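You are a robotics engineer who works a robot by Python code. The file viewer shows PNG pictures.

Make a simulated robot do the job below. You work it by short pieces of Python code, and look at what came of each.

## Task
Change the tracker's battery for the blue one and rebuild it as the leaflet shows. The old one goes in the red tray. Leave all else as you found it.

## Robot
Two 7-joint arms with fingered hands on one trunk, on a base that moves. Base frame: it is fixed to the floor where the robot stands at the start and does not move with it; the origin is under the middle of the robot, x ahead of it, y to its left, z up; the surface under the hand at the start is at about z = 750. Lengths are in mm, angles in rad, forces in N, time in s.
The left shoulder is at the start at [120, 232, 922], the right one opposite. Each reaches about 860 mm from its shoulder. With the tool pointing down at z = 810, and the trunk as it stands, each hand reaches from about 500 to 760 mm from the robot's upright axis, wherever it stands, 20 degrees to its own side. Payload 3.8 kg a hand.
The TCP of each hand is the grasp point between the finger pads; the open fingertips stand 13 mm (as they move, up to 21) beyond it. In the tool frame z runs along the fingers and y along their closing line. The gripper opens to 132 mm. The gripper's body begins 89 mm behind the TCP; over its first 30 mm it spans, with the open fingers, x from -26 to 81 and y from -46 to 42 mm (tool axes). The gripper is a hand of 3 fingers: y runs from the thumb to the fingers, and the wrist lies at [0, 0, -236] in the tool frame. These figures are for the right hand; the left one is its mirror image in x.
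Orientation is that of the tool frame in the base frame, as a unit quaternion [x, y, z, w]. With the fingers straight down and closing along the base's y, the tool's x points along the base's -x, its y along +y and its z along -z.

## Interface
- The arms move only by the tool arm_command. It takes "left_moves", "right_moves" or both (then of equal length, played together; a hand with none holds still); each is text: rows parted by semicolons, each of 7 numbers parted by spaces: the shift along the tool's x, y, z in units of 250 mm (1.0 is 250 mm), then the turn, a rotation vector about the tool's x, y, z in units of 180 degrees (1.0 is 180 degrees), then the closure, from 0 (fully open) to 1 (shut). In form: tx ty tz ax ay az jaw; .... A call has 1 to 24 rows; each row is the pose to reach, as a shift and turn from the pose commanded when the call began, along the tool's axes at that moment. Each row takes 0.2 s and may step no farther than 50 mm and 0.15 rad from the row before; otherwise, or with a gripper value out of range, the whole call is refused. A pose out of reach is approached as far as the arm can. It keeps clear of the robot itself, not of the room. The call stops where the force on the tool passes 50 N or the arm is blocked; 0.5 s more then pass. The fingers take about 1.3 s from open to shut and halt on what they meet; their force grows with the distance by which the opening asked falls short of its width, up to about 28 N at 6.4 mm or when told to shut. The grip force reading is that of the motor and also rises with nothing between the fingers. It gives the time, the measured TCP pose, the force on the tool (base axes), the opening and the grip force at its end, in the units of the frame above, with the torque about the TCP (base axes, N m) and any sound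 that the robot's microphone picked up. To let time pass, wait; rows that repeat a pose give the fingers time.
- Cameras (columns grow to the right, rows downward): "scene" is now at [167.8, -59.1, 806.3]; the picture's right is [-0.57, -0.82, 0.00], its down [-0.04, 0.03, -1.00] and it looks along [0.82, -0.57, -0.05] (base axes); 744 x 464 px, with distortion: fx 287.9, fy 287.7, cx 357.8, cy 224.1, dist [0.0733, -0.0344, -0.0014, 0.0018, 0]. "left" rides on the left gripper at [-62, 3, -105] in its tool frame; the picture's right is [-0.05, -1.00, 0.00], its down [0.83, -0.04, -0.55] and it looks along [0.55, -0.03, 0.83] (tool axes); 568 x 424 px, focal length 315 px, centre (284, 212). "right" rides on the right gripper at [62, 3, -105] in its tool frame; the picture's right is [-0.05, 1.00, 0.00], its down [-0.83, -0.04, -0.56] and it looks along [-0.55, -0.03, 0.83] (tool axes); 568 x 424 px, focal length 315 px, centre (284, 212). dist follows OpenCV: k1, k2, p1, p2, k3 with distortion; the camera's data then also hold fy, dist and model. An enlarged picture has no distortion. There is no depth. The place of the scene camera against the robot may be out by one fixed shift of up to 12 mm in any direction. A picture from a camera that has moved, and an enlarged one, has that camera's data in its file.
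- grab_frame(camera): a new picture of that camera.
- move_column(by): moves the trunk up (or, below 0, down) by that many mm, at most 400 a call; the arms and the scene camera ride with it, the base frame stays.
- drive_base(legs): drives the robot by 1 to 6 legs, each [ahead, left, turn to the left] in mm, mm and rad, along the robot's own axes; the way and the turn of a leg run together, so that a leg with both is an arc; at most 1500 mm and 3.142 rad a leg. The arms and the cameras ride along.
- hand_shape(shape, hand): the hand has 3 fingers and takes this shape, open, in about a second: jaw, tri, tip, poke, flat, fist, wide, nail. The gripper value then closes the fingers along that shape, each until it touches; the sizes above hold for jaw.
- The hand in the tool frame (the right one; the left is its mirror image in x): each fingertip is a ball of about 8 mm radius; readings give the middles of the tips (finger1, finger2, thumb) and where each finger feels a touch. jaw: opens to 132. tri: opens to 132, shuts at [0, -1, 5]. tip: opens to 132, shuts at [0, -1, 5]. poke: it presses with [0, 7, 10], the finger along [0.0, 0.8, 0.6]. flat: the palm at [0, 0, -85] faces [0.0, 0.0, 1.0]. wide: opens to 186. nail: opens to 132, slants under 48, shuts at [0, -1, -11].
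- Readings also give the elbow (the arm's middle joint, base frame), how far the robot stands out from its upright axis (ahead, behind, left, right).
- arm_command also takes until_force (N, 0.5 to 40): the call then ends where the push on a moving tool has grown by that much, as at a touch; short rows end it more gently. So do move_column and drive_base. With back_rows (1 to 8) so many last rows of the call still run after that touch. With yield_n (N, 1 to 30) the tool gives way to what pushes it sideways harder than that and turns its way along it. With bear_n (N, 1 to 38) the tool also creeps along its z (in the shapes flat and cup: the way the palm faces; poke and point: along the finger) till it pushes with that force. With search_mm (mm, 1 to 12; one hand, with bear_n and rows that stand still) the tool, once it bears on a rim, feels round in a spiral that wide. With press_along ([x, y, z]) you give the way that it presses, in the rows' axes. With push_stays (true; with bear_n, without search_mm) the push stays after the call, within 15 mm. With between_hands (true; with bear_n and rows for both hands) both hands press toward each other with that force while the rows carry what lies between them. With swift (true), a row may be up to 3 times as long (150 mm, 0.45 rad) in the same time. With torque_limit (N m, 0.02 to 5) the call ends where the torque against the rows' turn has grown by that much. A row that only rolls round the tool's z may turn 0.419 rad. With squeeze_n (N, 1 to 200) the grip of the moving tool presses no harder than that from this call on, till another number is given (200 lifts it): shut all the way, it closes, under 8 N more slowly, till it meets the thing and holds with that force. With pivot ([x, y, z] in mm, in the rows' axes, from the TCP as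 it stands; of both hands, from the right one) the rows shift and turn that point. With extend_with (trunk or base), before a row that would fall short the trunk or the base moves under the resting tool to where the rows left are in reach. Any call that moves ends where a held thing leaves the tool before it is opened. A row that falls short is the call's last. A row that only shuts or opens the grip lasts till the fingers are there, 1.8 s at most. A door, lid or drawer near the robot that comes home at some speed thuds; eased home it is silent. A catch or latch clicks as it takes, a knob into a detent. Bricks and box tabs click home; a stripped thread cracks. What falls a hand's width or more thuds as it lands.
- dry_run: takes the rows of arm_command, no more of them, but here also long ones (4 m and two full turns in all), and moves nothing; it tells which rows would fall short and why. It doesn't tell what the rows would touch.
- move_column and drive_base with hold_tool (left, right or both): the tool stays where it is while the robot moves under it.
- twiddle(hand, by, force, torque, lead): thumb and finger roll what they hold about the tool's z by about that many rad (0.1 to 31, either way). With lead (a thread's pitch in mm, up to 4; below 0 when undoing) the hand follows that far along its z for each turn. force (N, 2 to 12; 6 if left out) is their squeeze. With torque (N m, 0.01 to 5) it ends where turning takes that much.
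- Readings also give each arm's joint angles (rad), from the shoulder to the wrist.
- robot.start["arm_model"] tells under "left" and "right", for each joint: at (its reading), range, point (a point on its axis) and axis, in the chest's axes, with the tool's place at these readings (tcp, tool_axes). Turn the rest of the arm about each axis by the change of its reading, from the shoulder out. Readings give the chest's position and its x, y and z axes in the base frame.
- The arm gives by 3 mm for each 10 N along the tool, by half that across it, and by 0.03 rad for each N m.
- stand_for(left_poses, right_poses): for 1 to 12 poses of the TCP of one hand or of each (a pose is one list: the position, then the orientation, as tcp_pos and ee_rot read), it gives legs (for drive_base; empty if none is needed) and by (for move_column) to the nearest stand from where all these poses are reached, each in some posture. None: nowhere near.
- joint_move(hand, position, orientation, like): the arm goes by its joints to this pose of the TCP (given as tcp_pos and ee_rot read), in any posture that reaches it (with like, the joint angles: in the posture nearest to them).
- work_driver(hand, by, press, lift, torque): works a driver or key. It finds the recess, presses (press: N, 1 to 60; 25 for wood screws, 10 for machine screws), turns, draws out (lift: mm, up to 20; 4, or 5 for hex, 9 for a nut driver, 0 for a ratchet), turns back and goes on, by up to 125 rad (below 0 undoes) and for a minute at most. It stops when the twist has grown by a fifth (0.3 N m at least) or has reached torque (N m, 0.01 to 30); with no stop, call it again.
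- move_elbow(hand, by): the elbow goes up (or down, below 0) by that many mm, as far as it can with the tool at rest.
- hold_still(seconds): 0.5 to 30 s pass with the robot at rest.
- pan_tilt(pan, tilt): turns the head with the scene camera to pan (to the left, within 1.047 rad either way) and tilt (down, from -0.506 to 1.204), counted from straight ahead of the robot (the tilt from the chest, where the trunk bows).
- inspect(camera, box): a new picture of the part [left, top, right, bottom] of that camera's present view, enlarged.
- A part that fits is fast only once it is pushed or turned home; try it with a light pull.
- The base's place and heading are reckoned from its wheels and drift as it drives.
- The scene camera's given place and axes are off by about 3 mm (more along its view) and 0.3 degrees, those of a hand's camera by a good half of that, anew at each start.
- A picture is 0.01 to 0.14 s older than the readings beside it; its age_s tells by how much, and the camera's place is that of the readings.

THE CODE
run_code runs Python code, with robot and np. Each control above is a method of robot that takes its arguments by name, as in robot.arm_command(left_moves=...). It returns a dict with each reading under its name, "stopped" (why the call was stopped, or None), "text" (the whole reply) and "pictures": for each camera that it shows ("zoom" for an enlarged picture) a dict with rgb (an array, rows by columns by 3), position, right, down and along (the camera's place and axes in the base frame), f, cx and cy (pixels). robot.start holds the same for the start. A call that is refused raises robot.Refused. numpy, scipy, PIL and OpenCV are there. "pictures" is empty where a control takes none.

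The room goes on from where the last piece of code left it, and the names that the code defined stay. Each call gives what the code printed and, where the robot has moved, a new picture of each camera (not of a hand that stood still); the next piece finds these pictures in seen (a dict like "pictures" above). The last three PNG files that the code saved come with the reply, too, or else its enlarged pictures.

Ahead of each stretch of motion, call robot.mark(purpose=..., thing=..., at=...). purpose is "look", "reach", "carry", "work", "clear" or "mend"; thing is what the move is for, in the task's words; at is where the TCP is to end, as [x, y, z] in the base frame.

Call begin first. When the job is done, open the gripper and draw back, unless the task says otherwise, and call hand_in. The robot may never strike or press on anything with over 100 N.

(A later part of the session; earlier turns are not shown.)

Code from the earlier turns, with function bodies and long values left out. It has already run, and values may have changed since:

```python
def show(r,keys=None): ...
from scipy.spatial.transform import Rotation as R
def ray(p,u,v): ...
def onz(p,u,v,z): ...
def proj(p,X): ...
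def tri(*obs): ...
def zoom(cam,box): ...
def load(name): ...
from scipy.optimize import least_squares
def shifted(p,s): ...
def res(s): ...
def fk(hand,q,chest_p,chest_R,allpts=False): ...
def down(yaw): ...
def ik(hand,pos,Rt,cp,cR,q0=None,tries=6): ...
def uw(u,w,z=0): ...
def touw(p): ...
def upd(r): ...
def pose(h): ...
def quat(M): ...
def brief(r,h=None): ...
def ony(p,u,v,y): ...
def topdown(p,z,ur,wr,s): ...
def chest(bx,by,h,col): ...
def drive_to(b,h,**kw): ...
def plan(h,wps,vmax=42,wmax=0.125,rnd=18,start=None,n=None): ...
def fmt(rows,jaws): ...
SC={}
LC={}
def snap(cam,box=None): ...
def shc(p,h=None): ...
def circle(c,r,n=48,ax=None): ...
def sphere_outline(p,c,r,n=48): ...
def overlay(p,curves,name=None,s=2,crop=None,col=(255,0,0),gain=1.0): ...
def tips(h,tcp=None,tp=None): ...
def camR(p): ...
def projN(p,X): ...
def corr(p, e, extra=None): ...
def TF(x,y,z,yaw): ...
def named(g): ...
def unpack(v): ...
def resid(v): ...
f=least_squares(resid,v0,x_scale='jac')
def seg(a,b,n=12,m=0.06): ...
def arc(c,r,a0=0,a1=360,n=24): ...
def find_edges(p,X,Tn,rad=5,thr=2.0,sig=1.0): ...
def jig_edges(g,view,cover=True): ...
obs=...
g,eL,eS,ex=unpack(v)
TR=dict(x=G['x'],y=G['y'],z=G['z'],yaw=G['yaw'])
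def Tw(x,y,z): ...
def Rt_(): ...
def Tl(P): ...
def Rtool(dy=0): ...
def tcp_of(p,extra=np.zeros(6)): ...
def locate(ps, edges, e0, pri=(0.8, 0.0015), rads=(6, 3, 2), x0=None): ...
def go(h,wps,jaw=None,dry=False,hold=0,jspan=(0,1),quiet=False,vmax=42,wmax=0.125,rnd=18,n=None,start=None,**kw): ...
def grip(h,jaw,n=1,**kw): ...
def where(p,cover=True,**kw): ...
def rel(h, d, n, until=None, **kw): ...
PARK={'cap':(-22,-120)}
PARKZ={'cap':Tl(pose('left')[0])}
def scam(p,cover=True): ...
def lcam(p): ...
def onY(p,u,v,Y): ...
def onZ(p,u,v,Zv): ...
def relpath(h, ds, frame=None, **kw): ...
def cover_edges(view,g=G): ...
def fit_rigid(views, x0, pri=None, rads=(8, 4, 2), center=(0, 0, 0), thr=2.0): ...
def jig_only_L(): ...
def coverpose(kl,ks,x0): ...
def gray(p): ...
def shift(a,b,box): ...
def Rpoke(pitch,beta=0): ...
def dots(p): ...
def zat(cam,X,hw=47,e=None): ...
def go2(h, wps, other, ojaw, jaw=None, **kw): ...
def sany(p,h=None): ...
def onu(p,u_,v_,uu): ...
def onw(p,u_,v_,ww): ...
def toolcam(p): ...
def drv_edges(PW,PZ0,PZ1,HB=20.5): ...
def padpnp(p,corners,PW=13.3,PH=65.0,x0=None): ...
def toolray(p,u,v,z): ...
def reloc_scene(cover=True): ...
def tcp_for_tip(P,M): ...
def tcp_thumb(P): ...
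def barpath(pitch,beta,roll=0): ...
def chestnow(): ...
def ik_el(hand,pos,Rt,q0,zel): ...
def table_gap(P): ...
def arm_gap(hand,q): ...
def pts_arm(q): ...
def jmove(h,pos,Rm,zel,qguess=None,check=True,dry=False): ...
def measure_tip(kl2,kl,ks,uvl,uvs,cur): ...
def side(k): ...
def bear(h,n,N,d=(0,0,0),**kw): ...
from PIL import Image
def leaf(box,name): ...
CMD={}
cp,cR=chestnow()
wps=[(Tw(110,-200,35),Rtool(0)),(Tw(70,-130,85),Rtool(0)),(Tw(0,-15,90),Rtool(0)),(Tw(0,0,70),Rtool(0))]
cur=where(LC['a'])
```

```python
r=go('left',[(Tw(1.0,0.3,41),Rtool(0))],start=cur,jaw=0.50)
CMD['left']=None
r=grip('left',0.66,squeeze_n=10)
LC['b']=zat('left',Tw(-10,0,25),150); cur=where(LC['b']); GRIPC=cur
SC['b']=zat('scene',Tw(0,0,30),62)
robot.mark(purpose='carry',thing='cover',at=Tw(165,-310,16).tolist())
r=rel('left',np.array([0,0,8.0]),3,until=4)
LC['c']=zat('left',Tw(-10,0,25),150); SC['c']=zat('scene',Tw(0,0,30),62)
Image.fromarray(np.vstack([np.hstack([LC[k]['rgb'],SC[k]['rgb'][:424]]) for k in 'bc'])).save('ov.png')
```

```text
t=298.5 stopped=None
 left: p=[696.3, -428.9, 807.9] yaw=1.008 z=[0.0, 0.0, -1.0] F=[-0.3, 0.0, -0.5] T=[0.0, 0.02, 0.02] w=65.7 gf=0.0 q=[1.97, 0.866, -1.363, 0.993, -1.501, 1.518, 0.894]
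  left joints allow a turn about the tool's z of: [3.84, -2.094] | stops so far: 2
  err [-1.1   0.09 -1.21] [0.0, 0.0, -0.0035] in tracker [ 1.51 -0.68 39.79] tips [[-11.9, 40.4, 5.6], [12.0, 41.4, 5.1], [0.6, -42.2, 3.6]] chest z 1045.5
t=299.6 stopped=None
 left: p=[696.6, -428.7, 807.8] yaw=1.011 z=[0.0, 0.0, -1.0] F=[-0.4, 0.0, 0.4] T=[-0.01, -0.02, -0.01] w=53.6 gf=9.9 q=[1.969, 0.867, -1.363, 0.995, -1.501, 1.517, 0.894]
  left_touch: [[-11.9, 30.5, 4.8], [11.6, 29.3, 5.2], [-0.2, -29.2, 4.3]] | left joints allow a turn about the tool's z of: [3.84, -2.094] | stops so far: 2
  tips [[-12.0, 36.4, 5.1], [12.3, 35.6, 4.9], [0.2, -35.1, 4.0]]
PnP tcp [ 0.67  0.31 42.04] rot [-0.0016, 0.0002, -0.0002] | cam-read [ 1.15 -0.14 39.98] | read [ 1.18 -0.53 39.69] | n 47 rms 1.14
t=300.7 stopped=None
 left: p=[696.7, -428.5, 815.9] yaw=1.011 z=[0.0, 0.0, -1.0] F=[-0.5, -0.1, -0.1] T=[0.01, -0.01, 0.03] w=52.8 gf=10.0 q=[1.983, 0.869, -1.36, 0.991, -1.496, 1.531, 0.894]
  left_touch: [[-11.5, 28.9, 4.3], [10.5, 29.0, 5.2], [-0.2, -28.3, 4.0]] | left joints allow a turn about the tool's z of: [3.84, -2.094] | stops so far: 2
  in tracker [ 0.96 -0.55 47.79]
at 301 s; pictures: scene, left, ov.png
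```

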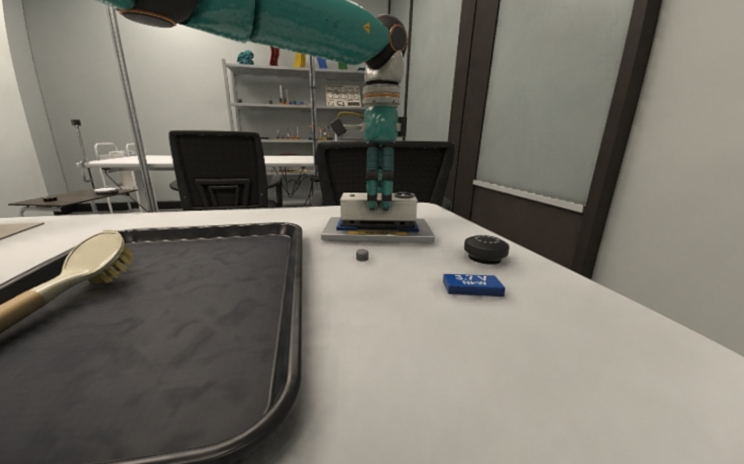

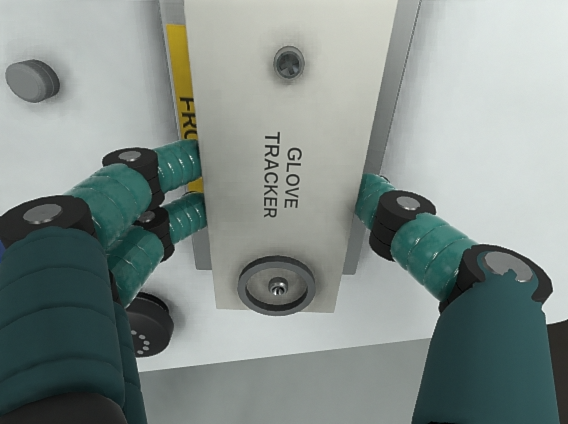

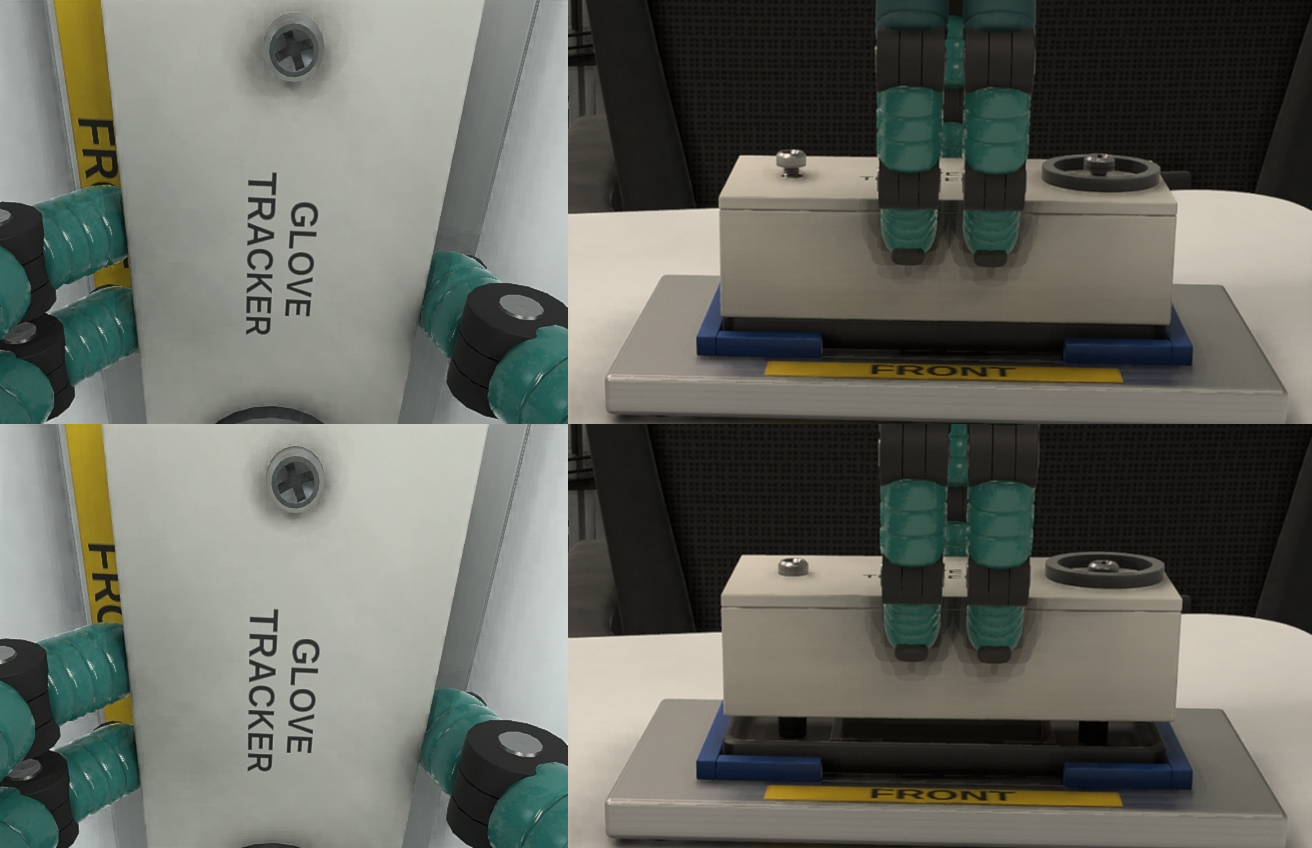

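```python
p0,M0=pose('left'); t0=Tl(p0)
PARK['cover']=(165,-310)
wps=[(p0+[0,0,38],M0),(Tw(t0[0]+8,t0[1]-15,102),M0),(Tw(130,-250,85),Rtool(0)),(Tw(165,-310,55),Rtool(0)),(Tw(165,-310,21),Rtool(0))]
# first the straight, slow part off the posts
r=rel('left',np.array([0,0,34.0]),5,until=None)
if r['stopped'] is None:
    r=go('left',wps[1:],vmax=38)
    r=rel('left',np.array([0,0,-10.0]),4,until=2.5)
SC['d']=zat('scene',Tw(0,0,22),52); Image.fromarray(SC['d']['rgb']).resize((1488,int(SC['d']['rgb'].shape[0]*2)),Image.LANCZOS).save('ov.png')
```

```text
t=302.0 stopped=None
 left: p=[697.1, -428.4, 850.9] yaw=1.011 z=[0.0, 0.0, -1.0] F=[-0.1, -1.1, -0.5] T=[0.01, -0.01, 0.02] w=52.8 gf=10.0 q=[2.032, 0.88, -1.347, 0.983, -1.482, 1.59, 0.888]
  left_touch: [[-11.8, 28.4, 4.5], [10.9, 29.0, 4.8], [-0.5, -28.3, 4.3]] | left joints allow a turn about the tool's z of: [3.84, -2.094] | stops so far: 2
  in tracker [ 0.66 -0.27 82.79]
t=305.2 stopped=None
 left: p=[346.9, -403.9, 787.9] yaw=1.011 z=[0.003, -0.001, -1.0] F=[0.7, 0.7, -0.3] T=[-0.02, 0.01, -0.02] w=52.7 gf=9.9 q=[2.053, 0.583, -1.417, 1.77, -1.567, 1.457, 1.965]
  left_touch: [[-12.0, 29.0, 4.8], [11.3, 28.5, 5.5], [-0.1, -28.7, 4.3]] | left joints allow a turn about the tool's z of: [4.887, -1.047] | stops so far: 2
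  err [-0.47 -0.61 -1.21] [-0.0008, -0.0027, -0.0008] in tracker [ 165.76 -310.08   19.79] tips [[-12.5, 35.2, 5.1], [11.2, 34.9, 6.2], [0.2, -35.1, 4.0]] chest z 1046.1
t=306.4 stopped=stopped in row 4 (left hand): the force on the tool changed by as much as was asked; the commanded pose now lies on the row's line, as far along as the tool got
 left: p=[346.7, -404.4, 782.8] yaw=1.011 z=[-0.003, 0.001, -1.0] F=[0.2, -0.2, 0.2] T=[0.04, 0.05, -0.02] w=52.4 gf=9.8 q=[2.044, 0.581, -1.421, 1.768, -1.574, 1.452, 1.963]
  left_touch: [[-12.2, 28.3, 5.3], [11.6, 29.1, 5.2], [0.6, -28.9, 3.6]] | left joints allow a turn about the tool's z of: [4.887, -1.047] | stops so far: 2 | stopped in row 4 (left hand): the force on the tool changed by as much as was asked; the commanded pose now lies on the row's line, as far along as the tool got
  in tracker [ 166.29 -309.98   14.69]
at 306 s; pictures: scene, left, ov.png
```

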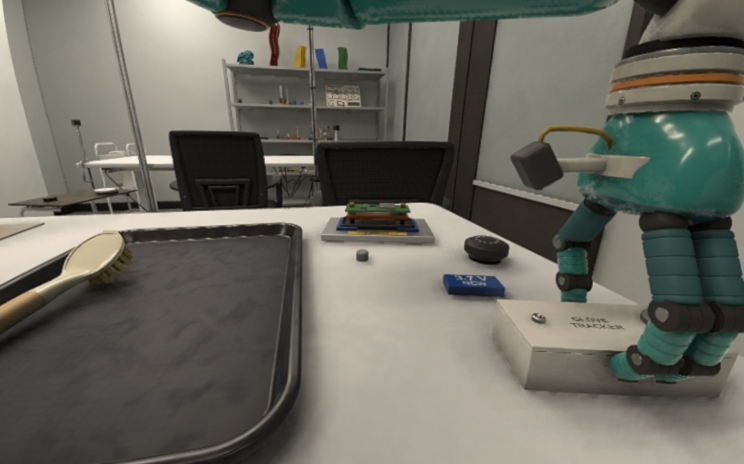

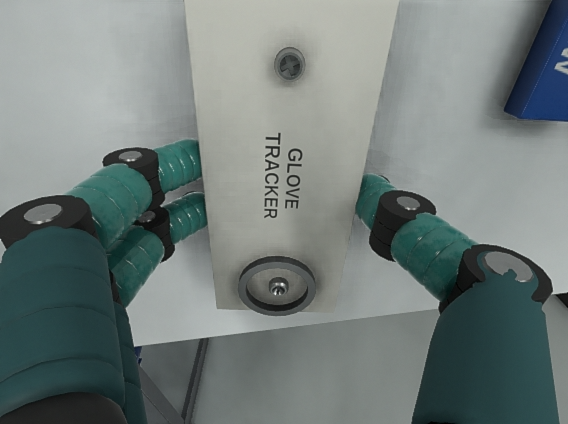

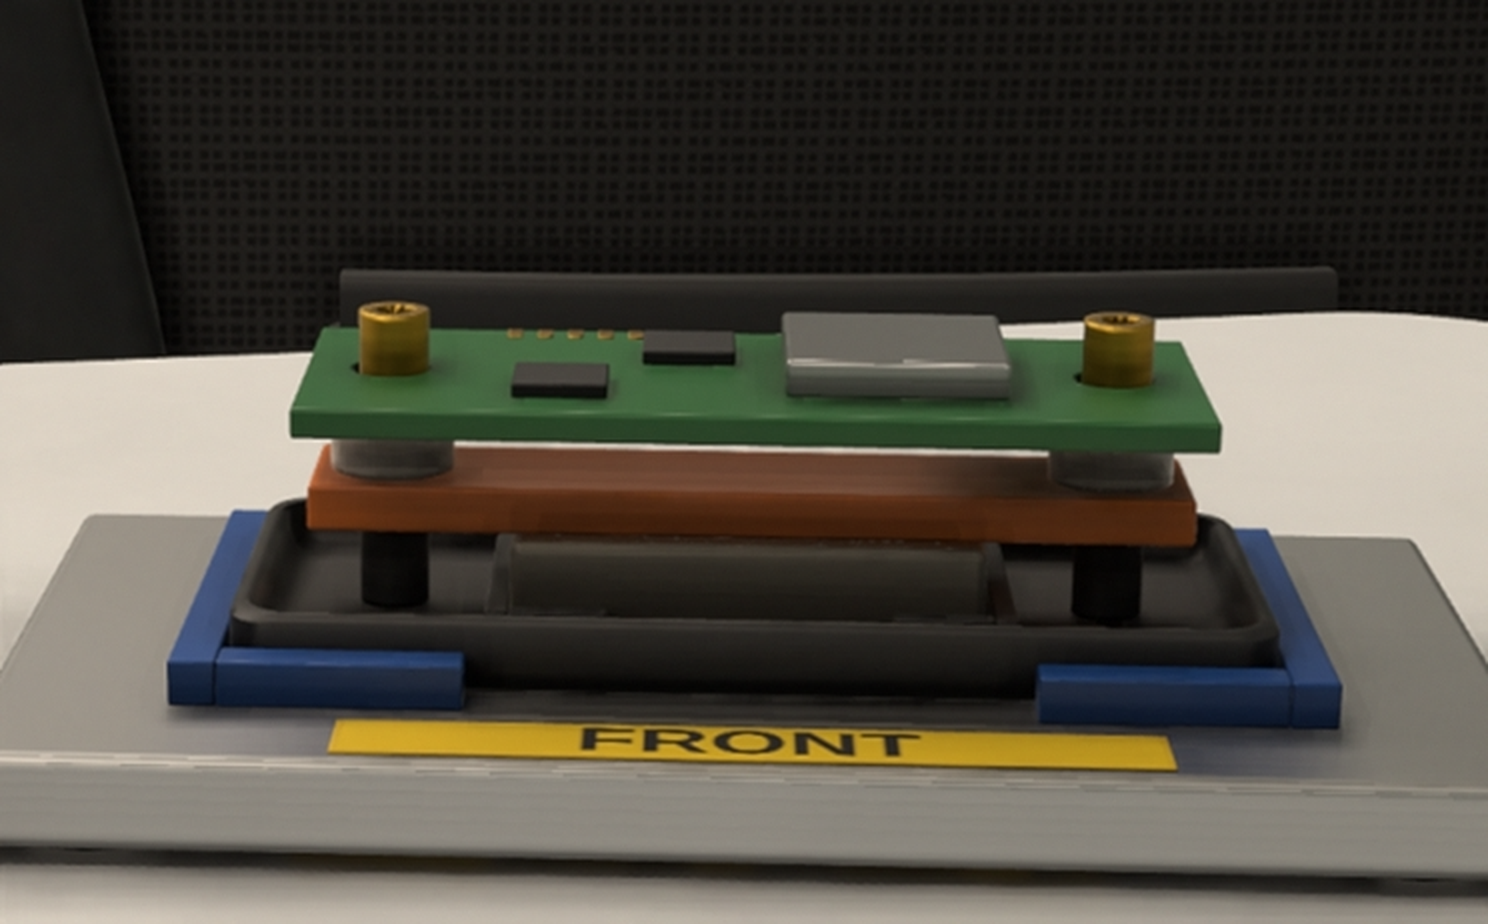

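```python
q=scam(SC['d'],cover=False)
def S(u,v,Y): return onY(q,u/2,v/2,Y).round(2)
print('post L top',S(359,311,0),S(430,311,0),'post R',S(1084,321,0),S(1155,321,0))
print('post L on pcb',S(395,376,-4.2),'post R',S(1119,387,-4.2))
for Y in (-20,-22,-24): print('pcb front',Y,S(291,410,Y),S(291,436,Y),S(1221,425,Y),S(1221,450,Y))
for Z in (31,32,33,34): print('pcb top',Z,[onZ(q,u/2,v/2,Z).round(1) for u,v in [(291,410),(1221,425),(321,328),(1183,343)]])
for Z in (21,22,23,24): print('bar top',Z,[onZ(q,u/2,v/2,Z).round(1) for u,v in [(308,487),(1197,503),(327,446),(1180,462)]])
print('spacer L',S(332,465,0),S(455,465,0),S(393,478,-7.5),'R',S(1049,478,0),S(1175,478,0))
print('bar front',S(308,487,-13),S(308,528,-13),S(1197,503,-13),S(1197,544,-13))
print('post base',S(362,600,0),S(428,600,0),S(395,606,-4.2),S(1074,612,0),S(1141,612,0),S(1107,620,-4.2))
print('base rim',S(700,622,-28),S(700,690,-28), S(700,617,-26))
print('battery',S(512,545,-14.7),S(985,552,-14.7),S(560,608,-17),S(606,608,-17))
print(Tl(q['position']))
```

```text
scene fit [ 0.04  0.09 -0.14] 98 0.78
post L top [-49.93   0.    41.32] [-40.94   0.    41.46] post R [41.08  0.   41.48] [49.89  0.   41.62]
post L on pcb [-45.06  -4.2   33.97] post R [45.4  -4.2  34.09]
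pcb front -20 [-56.61 -20.    33.31] [-56.64 -20.    30.03] [ 56.22 -20.    33.4 ] [ 56.4  -20.    30.28]
pcb front -22 [-56.4  -22.    33.81] [-56.43 -22.    30.54] [ 55.97 -22.    33.9 ] [ 56.14 -22.    30.79]
pcb front -24 [-56.19 -24.    34.31] [-56.22 -24.    31.06] [ 55.71 -24.    34.4 ] [ 55.88 -24.    31.31]
pcb top 31 [array([-57.6, -10.8,  31. ]), array([ 57.5, -10.4,  31. ]), array([-58.1,  35. ,  31. ]), array([57.5, 34.2, 31. ])]
pcb top 32 [array([-57.1, -14.8,  32. ]), array([ 56.9, -14.4,  32. ]), array([-57.7,  30.7,  32. ]), array([57. , 29.8, 32. ])]
pcb top 33 [array([-56.7, -18.8,  33. ]), array([ 56.4, -18.4,  33. ]), array([-57.3,  26.3,  33. ]), array([56.5, 25.5, 33. ])]
pcb top 34 [array([-56.3, -22.8,  34. ]), array([ 55.9, -22.4,  34. ]), array([-56.9,  21.9,  34. ]), array([56. , 21.1, 34. ])]
bar top 21 [array([-55.6, -10.4,  21. ]), array([ 55.1, -10.5,  21. ]), array([-55.1,  10.1,  21. ]), array([55.1,  9.5, 21. ])]
bar top 22 [array([-55.2, -14.1,  22. ]), array([ 54.6, -14.2,  22. ]), array([-54.7,   6.3,  22. ]), array([54.6,  5.7, 22. ])]
bar top 23 [array([-54.8, -17.8,  23. ]), array([ 54.1, -17.8,  23. ]), array([-54.4,   2.4,  23. ]), array([54.2,  1.8, 23. ])]
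bar top 24 [array([-54.5, -21.5,  24. ]), array([ 53.7, -21.5,  24. ]), array([-54. ,  -1.4,  24. ]), array([53.7, -2. , 24. ])]
spacer L [-53.5    0.    21.14] [-37.75   0.    21.42] [-45.1   -7.5   21.58] R [37.61  0.   21.09] [53.42  0.   21.38]
bar front [-55.31 -13.    21.69] [-55.36 -13.    16.38] [ 54.74 -13.    21.69] [ 55.02 -13.    16.44]
post base [-49.75   0.     3.2 ] [-41.21   0.     3.37] [-45.15  -4.2    3.75] [41.54  0.    3.44] [50.04  0.    3.62] [45.35 -4.2   3.73]
base rim [ -6.15 -28.     9.67] [ -5.98 -28.     0.99] [ -6.16 -26.     9.69]
battery [-29.7  -14.7   15.15] [ 28.88 -14.7   15.38] [-23.57 -17.     7.77] [-17.85 -17.     7.89]
[  -6.13 -504.11  154.84]
at 306 s; pictures: none, as the robot has not moved
```

```python
IN=dict(px=45.45,pr=4.35,pz=41.6,pcb=(56.25,22,30.7,33.9),sp=(7.9,21.0,30.7),bar=(55,10.25,15.6,21.0),bat=(29.3,14.75,4.0,15.3))
p=zat('scene',Tw(150,-107,0),40); SC['e']=p; Image.fromarray(p['rgb']).resize((1488,int(p['rgb'].shape[0]*2)),Image.LANCZOS).save('ov.png')
```

```text
at 306 s; pictures: ov.png
```

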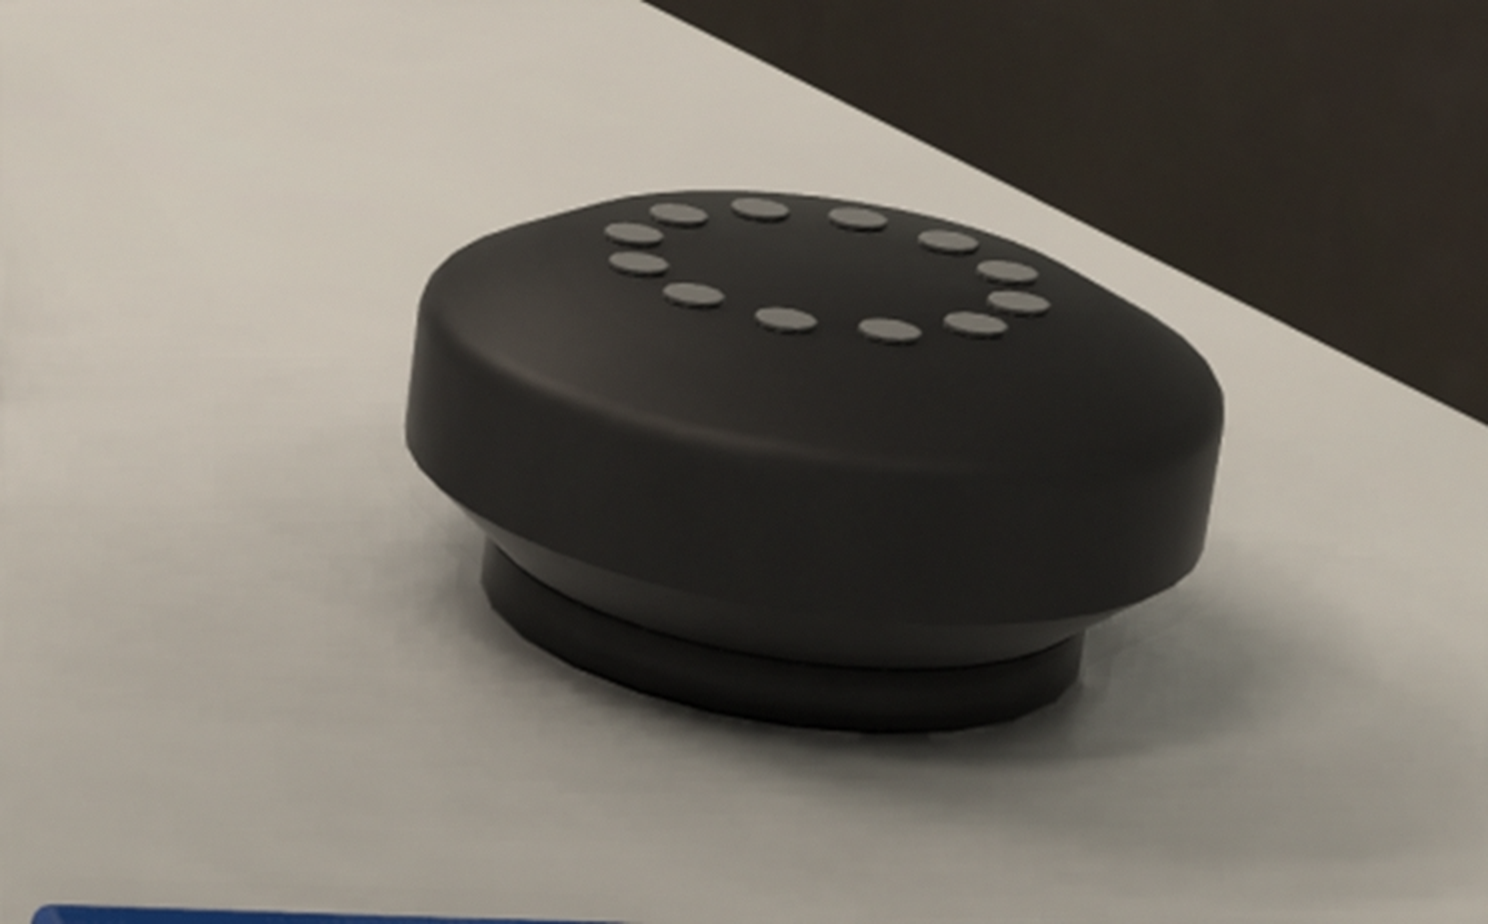

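```python
qe=corr(SC['e'],eS,SC['d']['x'])
dots=np.array([(678,213),(759,208),(857,218),(948,241),(1007,271),(1018,302),(975,323),(889,330),(786,319),(693,294),(638,262),(634,233)])/2
sk=np.array([(492,608),(530,642),(600,678),(700,712),(790,727),(880,732),(950,729),(1015,719),(1060,699)])/2
def circfit(P_):
    f=least_squares(lambda x:np.hypot(P_[:,0]-x[0],P_[:,1]-x[1])-x[2],[P_[:,0].mean(),P_[:,1].mean(),10]); return f.x.round(2),np.std(f.fun).round(2)
print('skirt',circfit(np.array([onZ(qe,u,v,-15.1) for u,v in sk])))
for Z in (8,10,12,14): print(Z,circfit(np.array([onZ(qe,u,v,Z) for u,v in dots])))
rim=np.array([(445,325),(520,377),(640,423),(760,452),(900,469),(1050,474),(1150,462)])/2
for Z in (2,4,6,8): print('rim',Z,circfit(np.array([onZ(qe,u,v,Z) for u,v in rim])))
```

```text
skirt (array([ 154.08, -103.96,   21.64]), np.float64(0.21))
8 (array([161.26, -86.17,  14.5 ]), np.float64(0.06))
10 (array([158.98, -91.86,  14.3 ]), np.float64(0.06))
12 (array([156.7 , -97.55,  14.1 ]), np.float64(0.06))
14 (array([ 154.42, -103.25,   13.9 ]), np.float64(0.06))
rim 2 (array([162.96, -84.98,  30.73]), np.float64(0.13))
rim 4 (array([160.74, -90.47,  30.33]), np.float64(0.13))
rim 6 (array([158.53, -95.95,  29.93]), np.float64(0.13))
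rim 8 (array([ 156.32, -101.44,   29.53]), np.float64(0.12))
at 306 s; pictures: none, as the robot has not moved
```

```python
PARKZ['cover']=Tl(pose('left')[0]); PARK['dialS']=(154.1,-104.0,14.2)
robot.mark(purpose='clear',thing='cover',at=Tw(165,-310,55).tolist())
r=grip('left',0.48)
robot.mark(purpose='reach',thing='green board',at=Tw(-23,0,37.5).tolist())
wps=[(Tw(165.5,-310,55),Rtool(0)),(Tw(120,-240,80),Rtool(0)),(Tw(-18,-20,82),Rtool(0)),(Tw(-23,0,62),Rtool(0))]
r=go('left',wps,jaw=0.55,jspan=(0.3,0.85))
LC['a']=zat('left',Tw(-10,0,25),150); cur=where(LC['a'],cover=False)
SC['a']=zat('scene',Tw(0,0,35),62); side('a')
```

```text
t=307.6 stopped=None
 left: p=[346.8, -404.4, 782.8] yaw=1.011 z=[0.0, 0.0, -1.0] F=[0.3, -0.1, -0.5] T=[-0.01, -0.01, -0.02] w=69.0 gf=0.1 q=[2.046, 0.579, -1.421, 1.768, -1.576, 1.454, 1.965]
  left joints allow a turn about the tool's z of: [4.887, -1.047] | stops so far: 2
  tips [[-12.4, 42.0, 5.3], [11.3, 41.7, 6.0], [1.0, -44.1, 3.9]]
t=310.6 stopped=None
 left: p=[709.6, -406.0, 831.4] yaw=1.009 z=[0.0, 0.0, -1.0] F=[0.5, 0.5, -0.1] T=[-0.02, -0.01, 0.02] w=58.7 gf=0.1 q=[1.97, 0.953, -1.325, 1.072, -1.501, 1.564, 0.89]
  left joints allow a turn about the tool's z of: [3.84, -2.094] | stops so far: 2
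  err [-0.28  2.49  1.29] [0.0, 0.0, -0.0026] in tracker [-24.96  -1.56  63.29] tips [[-12.6, 37.2, 6.1], [12.1, 37.6, 5.7], [0.4, -37.9, 4.2]] chest z 1046.1
PnP tcp [-25.58  -1.44  65.27] rot [-0.002, 0.0009, -0.0015] | cam-read [-25.88  -1.19  63.99] | read [-24.96  -1.56  63.29] | n 65 rms 0.24
at 311 s; pictures: scene, left, ov.png
```

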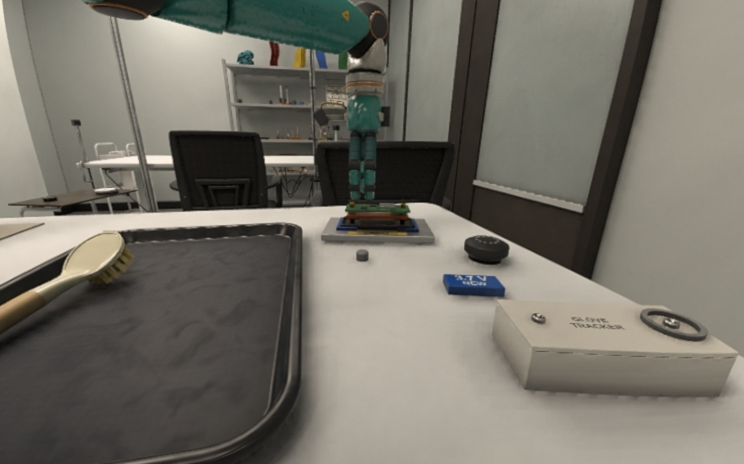

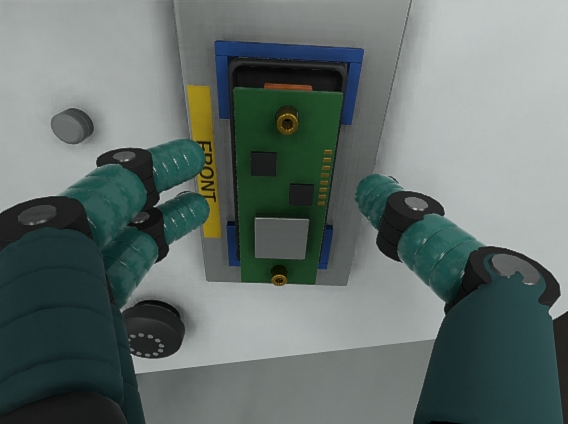

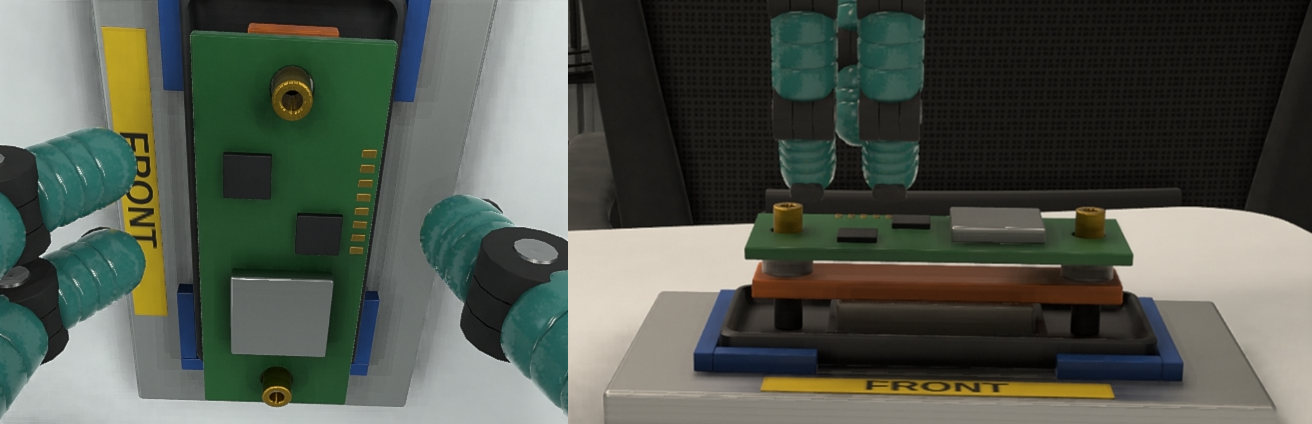

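```python
ql=lcam(LC['a']); qs=scam(SC['a'],cover=False)
def rect(hx,hy,z,c=(0,0)): return np.array([[c[0]-hx,c[1]-hy,z],[c[0]+hx,c[1]-hy,z],[c[0]+hx,c[1]+hy,z],[c[0]-hx,c[1]+hy,z],[c[0]-hx,c[1]-hy,z]],float)
def TW(Ps): return np.array([Tw(*X) for X in Ps])
print('pcb corners',[onZ(ql,u,v,33.9).round(1) for u,v in [(191,36),(396,45),(206,400),(346,405)]])
print('posts tri',Tl(tri([(ql,292,100),(qs,787.5-568,206)])[0]) if False else '',onZ(ql,292,100,41.6),onZ(ql,277,396,41.6),onY(qs,787.5-568,206,0),onY(qs,1090.5-568,210.5,0))
print('nail bottoms',onY(qs,806-568,199,-43),onY(qs,891-568,199,-43))
print('tips by PnP',[Tl(t) for t in tips('left',cur)])
z=snap('left',[255,95,320,144])[0]; z2=snap('left',[250,250,315,299])[0]
Image.fromarray(np.hstack([z['rgb'],z2['rgb']])).save('ov.png')
```

```text
scene fit [ 0.08 -0.03 -0.52] 95 0.81
pcb corners [array([-56. , -22.5,  33.9]), array([-56.3,  22. ,  33.9]), array([ 55.7, -22.2,  33.9]), array([55.9, 22.9, 33.9])]
posts tri  [-45.64  -0.21  41.6 ] [44.78  0.24 41.6 ] [-45.67   0.    41.6 ] [45.43  0.   41.66]
nail bottoms [-37.16 -43.    53.33] [-13.68 -43.    53.7 ]
tips by PnP [array([-38.24, -38.63,  59.25]), array([-13.54, -39.07,  59.63]), array([-25.12,  36.45,  60.99])]
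at 311 s; pictures: ov.png
```

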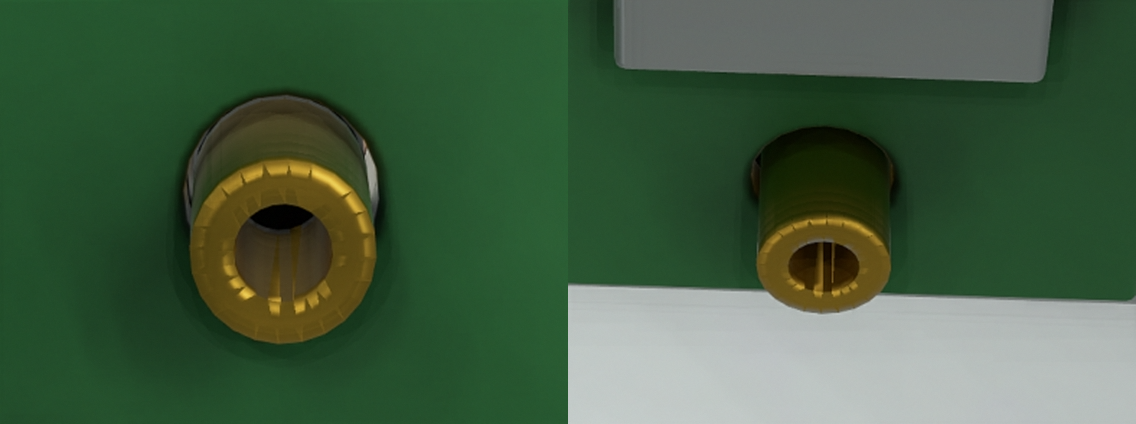

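```python
r=go('left',[(Tw(-23,0.2,37.4),Rtool(0))],start=cur,jaw=0.60)
CMD['left']=None
LC['b']=zat('left',Tw(-10,0,25),150); cur=where(LC['b'],cover=False)
SC['b']=zat('scene',Tw(0,0,30),62); side('b'); print('tips by PnP',[Tl(t) for t in tips('left',cur)])
```

```text
t=311.7 stopped=None
 left: p=[709.3, -410.3, 803.6] yaw=1.017 z=[0.002, -0.003, -1.0] F=[0.1, 0.0, 0.0] T=[0.0, 0.02, -0.01] w=52.1 gf=0.0 q=[1.932, 0.927, -1.333, 1.054, -1.522, 1.515, 0.895]
  left joints allow a turn about the tool's z of: [3.84, -2.094] | stops so far: 2
  err [-0.75 -1.7  -1.91] [-0.0035, -0.0019, 0.0054] in tracker [-21.16   0.47  35.49] tips [[-11.0, 35.3, 6.4], [11.9, 34.6, 5.8], [0.6, -34.6, 3.7]] chest z 1046.1
PnP tcp [-21.46   0.76  37.89] rot [0.0034, 0.0009, 0.0057] | cam-read [-21.93   0.3   37.41] | read [-21.16   0.47  35.49] | n 44 rms 0.3
tips by PnP [array([-32.27, -34.58,  31.38]), array([ -9.37, -33.75,  31.96]), array([-21.07,  35.37,  34.31])]
at 312 s; pictures: scene, left, ov.png
```

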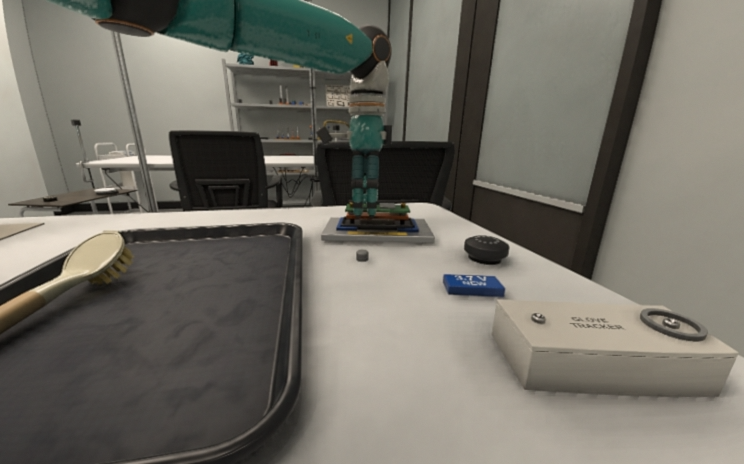

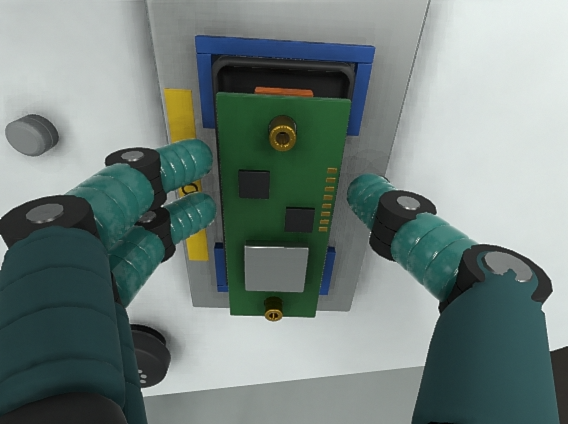

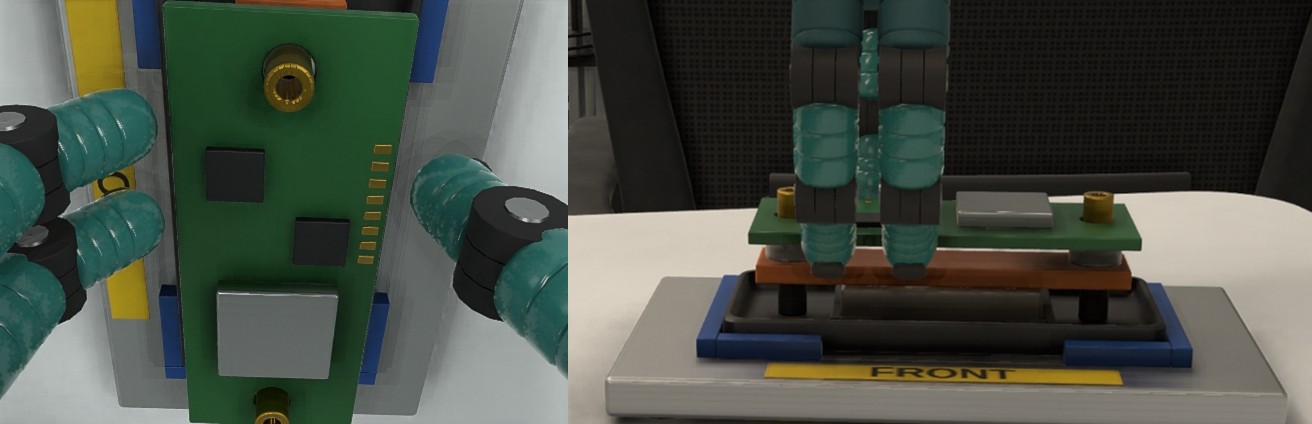

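```python
r=grip('left',0.74,squeeze_n=6)
LC['c']=zat('left',Tw(-10,0,25),150); cur=where(LC['c'],cover=False); GRIPP=cur
SC['c']=zat('scene',Tw(0,0,30),62)
robot.mark(purpose='carry',thing='green board',at=Tw(125,-104,21).tolist())
r=rel('left',np.array([0,0,15.0]),5,until=2.5)
LC['d']=zat('left',Tw(-10,0,40),150); SC['d']=zat('scene',Tw(0,0,30),62)
Image.fromarray(np.vstack([np.hstack([LC[k]['rgb'],SC[k]['rgb'][:424]]) for k in 'cd'])).save('ov.png')
```

```text
t=312.7 stopped=None
 left: p=[709.2, -410.4, 803.6] yaw=1.017 z=[0.002, -0.003, -1.0] F=[-0.6, 0.9, 0.6] T=[0.03, -0.04, 0.02] w=42.8 gf=6.1 q=[1.932, 0.927, -1.333, 1.054, -1.522, 1.517, 0.895]
  left_touch: [[-12.7, 23.2, 5.2], [12.2, 22.6, 6.2], [1.2, -24.0, 5.6]] | left joints allow a turn about the tool's z of: [3.84, -2.094] | stops so far: 2
  tips [[-11.5, 28.7, 5.1], [11.7, 28.3, 4.6], [-0.2, -30.0, 4.2]]
PnP tcp [-21.43   0.66  37.9 ] rot [0.0031, 0.0006, 0.0051] | cam-read [-21.9    0.23  37.43] | read [-21.02   0.43  35.49] | n 41 rms 0.35
t=314.2 stopped=None
 left: p=[710.7, -409.9, 818.1] yaw=1.017 z=[0.002, -0.003, -1.0] F=[0.3, -0.8, -0.5] T=[0.03, 0.05, -0.02] w=42.4 gf=6.3 q=[1.955, 0.93, -1.328, 1.051, -1.515, 1.541, 0.894]
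  left_touch: [[-11.3, 22.6, 4.6], [12.1, 23.7, 4.9], [0.5, -23.5, 6.3]] | left joints allow a turn about the tool's z of: [3.84, -2.094] | stops so far: 2
  in tracker [-22.24   1.44  49.99]
at 314 s; pictures: scene, left, ov.png
```

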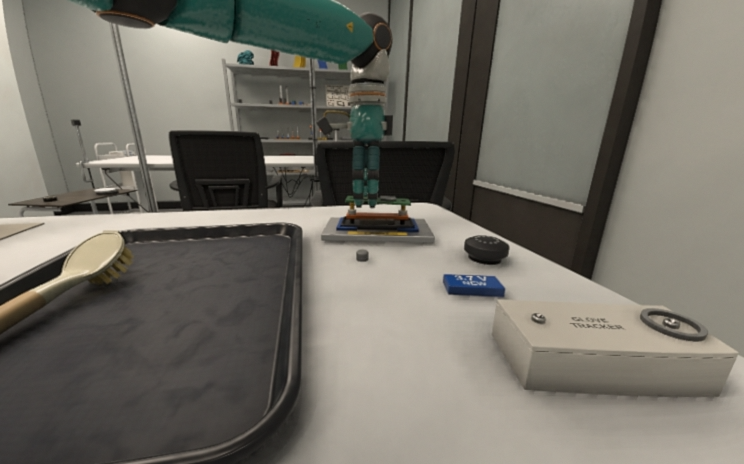

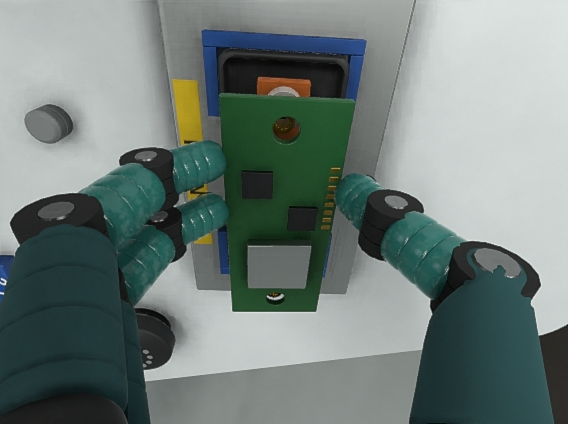

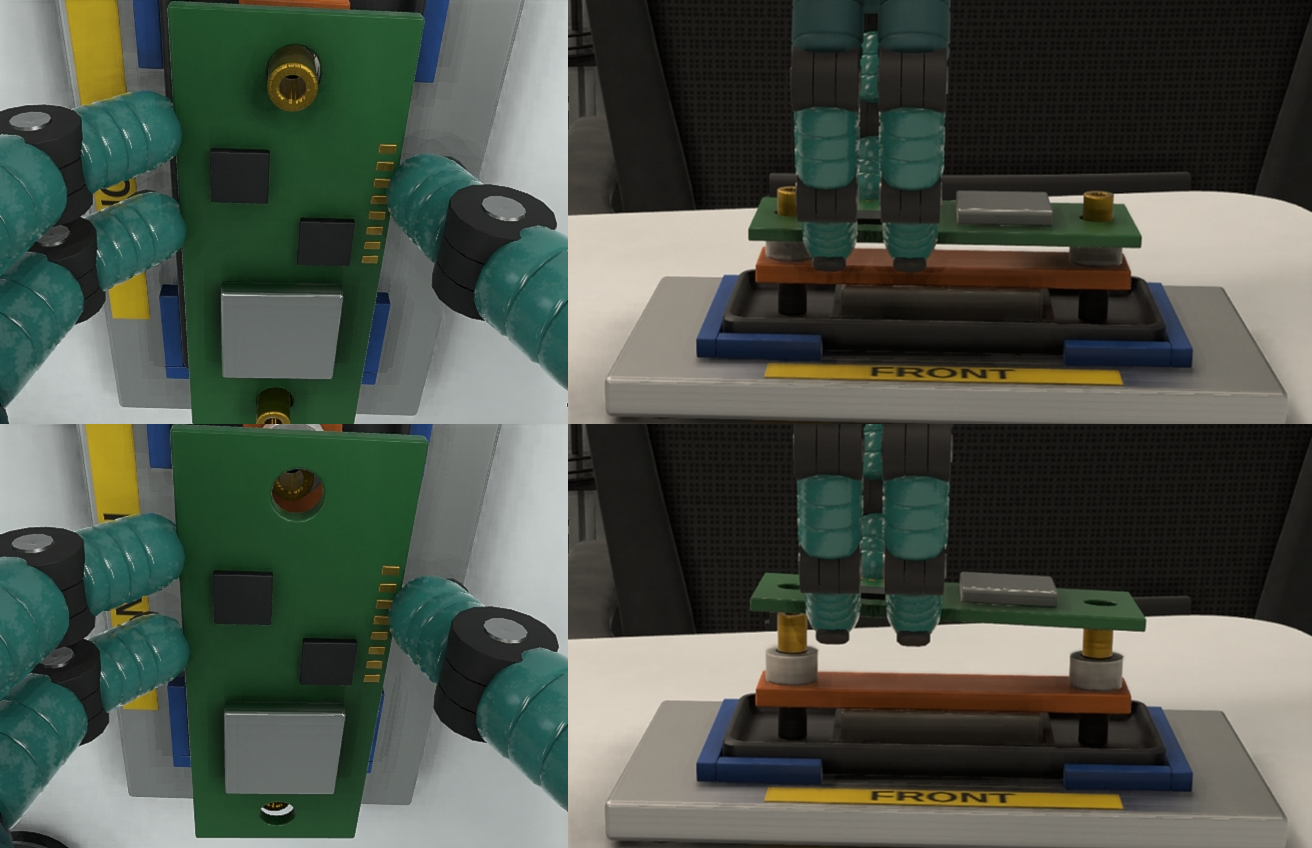

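```python
p0,M0=pose('left')
wps=[(p0+[0,0,16],M0),(Tw(20,-40,70),Rtool(0)),(Tw(118,-102,55),Rtool(0)),(Tw(124,-105,29),Rtool(0))]
r=go('left',wps,vmax=30)
LC['e']=snap('left',[134,90,434,314])[0]; SC['e2']=zat('scene',Tw(150,-105,12),70); 
Image.fromarray(np.hstack([LC['e']['rgb'],SC['e2']['rgb'][:424]])).save('ov.png')
```

```text
t=316.7 stopped=None
 left: p=[540.6, -476.9, 797.8] yaw=1.008 z=[-0.004, 0.003, -1.0] F=[0.2, 0.0, 0.2] T=[0.0, 0.04, -0.04] w=42.4 gf=5.8 q=[2.005, 0.682, -1.37, 1.204, -1.532, 1.506, 1.29]
  left_touch: [[-11.8, 23.5, 4.9], [11.8, 22.8, 4.5], [0.0, -23.6, 6.2]] | left joints allow a turn about the tool's z of: [4.189, -1.745] | stops so far: 2
  err [-2.27  0.45  0.69] [0.0025, 0.0037, -0.0035] in tracker [ 124.83 -107.16   29.69] tips [[-11.5, 28.7, 5.1], [11.7, 28.3, 4.6], [-0.2, -30.0, 4.2]] chest z 1045.8
at 317 s; pictures: scene, left, ov.png
```

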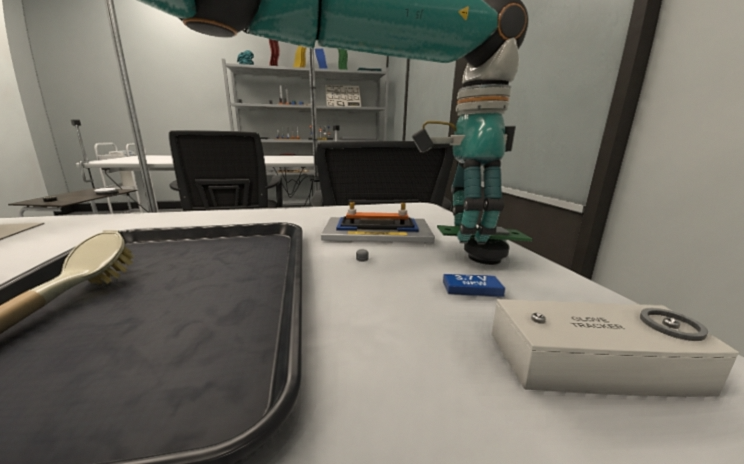

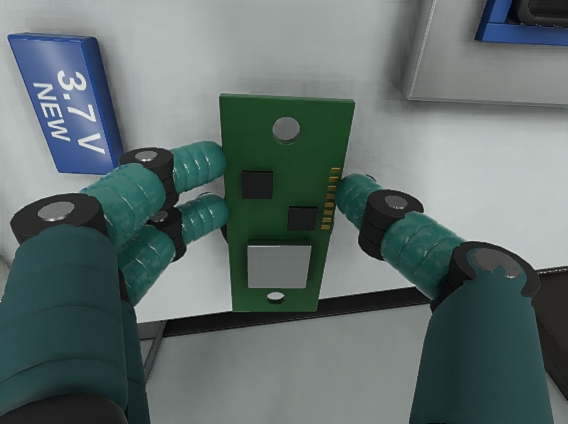

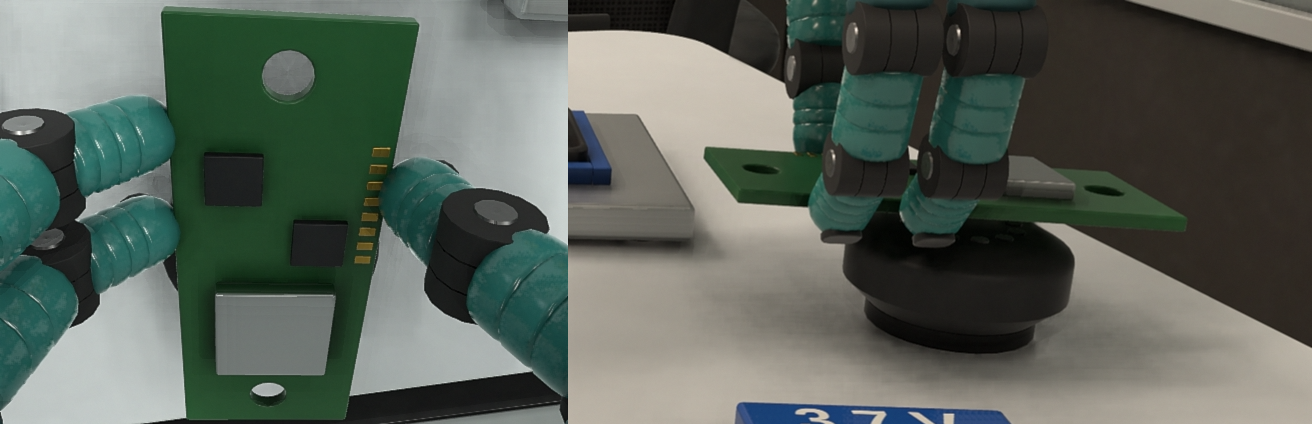

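```python
qe2=corr(SC['e2'],eS,SC['d']['x'])
obs=np.array([(738.5,190.5),(739,202),(1186,217),(1185.5,230.5),(705,147.5),(1113,171.5)])-[568,0]
mod=np.array([(-56,-22.3,3.2),(-56,-22.3,0),(56,-22.3,3.2),(56,-22.3,0),(-56,22.3,3.2),(56,22.3,3.2)])
def rs(x):
    Pw=TW(mod@R.from_rotvec(x[3:]).as_matrix().T+x[:3]); return np.r_[(projN(qe2,Pw)-obs).ravel(),x[3]/0.03,x[5]/0.005]
f=least_squares(rs,[146,-105,24,0,0,0]); print(f.x.round(3),np.abs(f.fun).max())
print('dial in arm frame by hand cam', onZ(lcam(LC['e']),164,262,9),onZ(lcam(LC['e']),378,262,9), 'pcb', onZ(lcam(LC['e']),179,262,26.5),onZ(lcam(LC['e']),376,262,26.5))
```

```text
Traceback (most recent call last):
  File "code135", line 1, in <module>
    qe2=corr(SC['e2'],eS,SC['d']['x'])
                         ~~~~~~~^^^^^
KeyError: 'x'
at 317 s; pictures: none, as the robot has not moved
```

```python
XS=SC['a']['x'].copy(); print(XS)
qe2=corr(SC['e2'],eS,XS)
obs=np.array([(738.5,190.5),(739,202),(1186,217),(1185.5,230.5),(705,147.5),(1113,171.5)])-[568,0]
mod=np.array([(-56,-22.3,3.2),(-56,-22.3,0),(56,-22.3,3.2),(56,-22.3,0),(-56,22.3,3.2),(56,22.3,3.2)])
def rs(x):
    Pw=TW(mod@R.from_rotvec(x[3:]).as_matrix().T+x[:3]); return np.r_[(projN(qe2,Pw)-obs).ravel(),x[3]/0.03,x[5]/0.005]
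f=least_squares(rs,[146,-105,24,0,0,0]); print(f.x.round(3),np.abs(f.fun).max())
qe=corr(SC['e'],eS,XS); print('skirt',circfit(np.array([onZ(qe,u,v,-15.1) for u,v in sk])), [circfit(np.array([onZ(qe,u,v,Z) for u,v in dots])) for Z in (14,15)])
ql=lcam(LC['e'])
print('dial by hand cam', onZ(ql,164,262,9),onZ(ql,378,262,9), 'pcb', onZ(ql,179,262,26.5),onZ(ql,376,262,26.5), Tl(tcp_of(LC['e'])[0]))
```

```text
[ 0.08 -0.03 -0.52  0.    0.    0.  ]
[ 144.25 -106.77   23.67   -0.04    0.04   -0.01] 3.8985338031831134
skirt (array([ 154.38, -103.71,   21.67]), np.float64(0.21)) [(array([ 154.76, -102.88,   13.93]), np.float64(0.06)), (array([ 153.62, -105.73,   13.83]), np.float64(0.06))]
dial by hand cam [ 155.99 -135.33    9.  ] [153.42 -80.15   9.  ] pcb [ 142.6  -128.24   26.5 ] [140.56 -84.63  26.5 ] [ 124.12 -106.66   28.95]
at 317 s; pictures: none, as the robot has not moved
```

```python
r=relpath('left',[(1.2,0,-2.5),(2.3,0,-5),(2.5,0,-7),(2.5,0,-8.8)],until_force=1.6)
LC['e']=snap('left',[134,90,434,314])[0]; SC['e2']=zat('scene',Tw(150,-105,12),70); 
Image.fromarray(np.hstack([LC['e']['rgb'],SC['e2']['rgb'][:424]])).save('ov.png')
```

```text
t=317.9 stopped=None
 left: p=[540.7, -479.5, 789.4] yaw=1.008 z=[-0.004, 0.003, -1.0] F=[0.1, -0.3, -0.3] T=[0.03, -0.02, 0.03] w=42.4 gf=5.9 q=[1.997, 0.67, -1.374, 1.192, -1.539, 1.494, 1.286]
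  left_touch: [[-10.8, 22.8, 4.5], [11.5, 22.3, 5.1], [-0.2, -23.1, 5.9]] | left joints allow a turn about the tool's z of: [4.189, -1.745] | stops so far: 2
  in tracker [ 126.98 -105.7    21.29]
at 318 s; pictures: scene, left, ov.png
```

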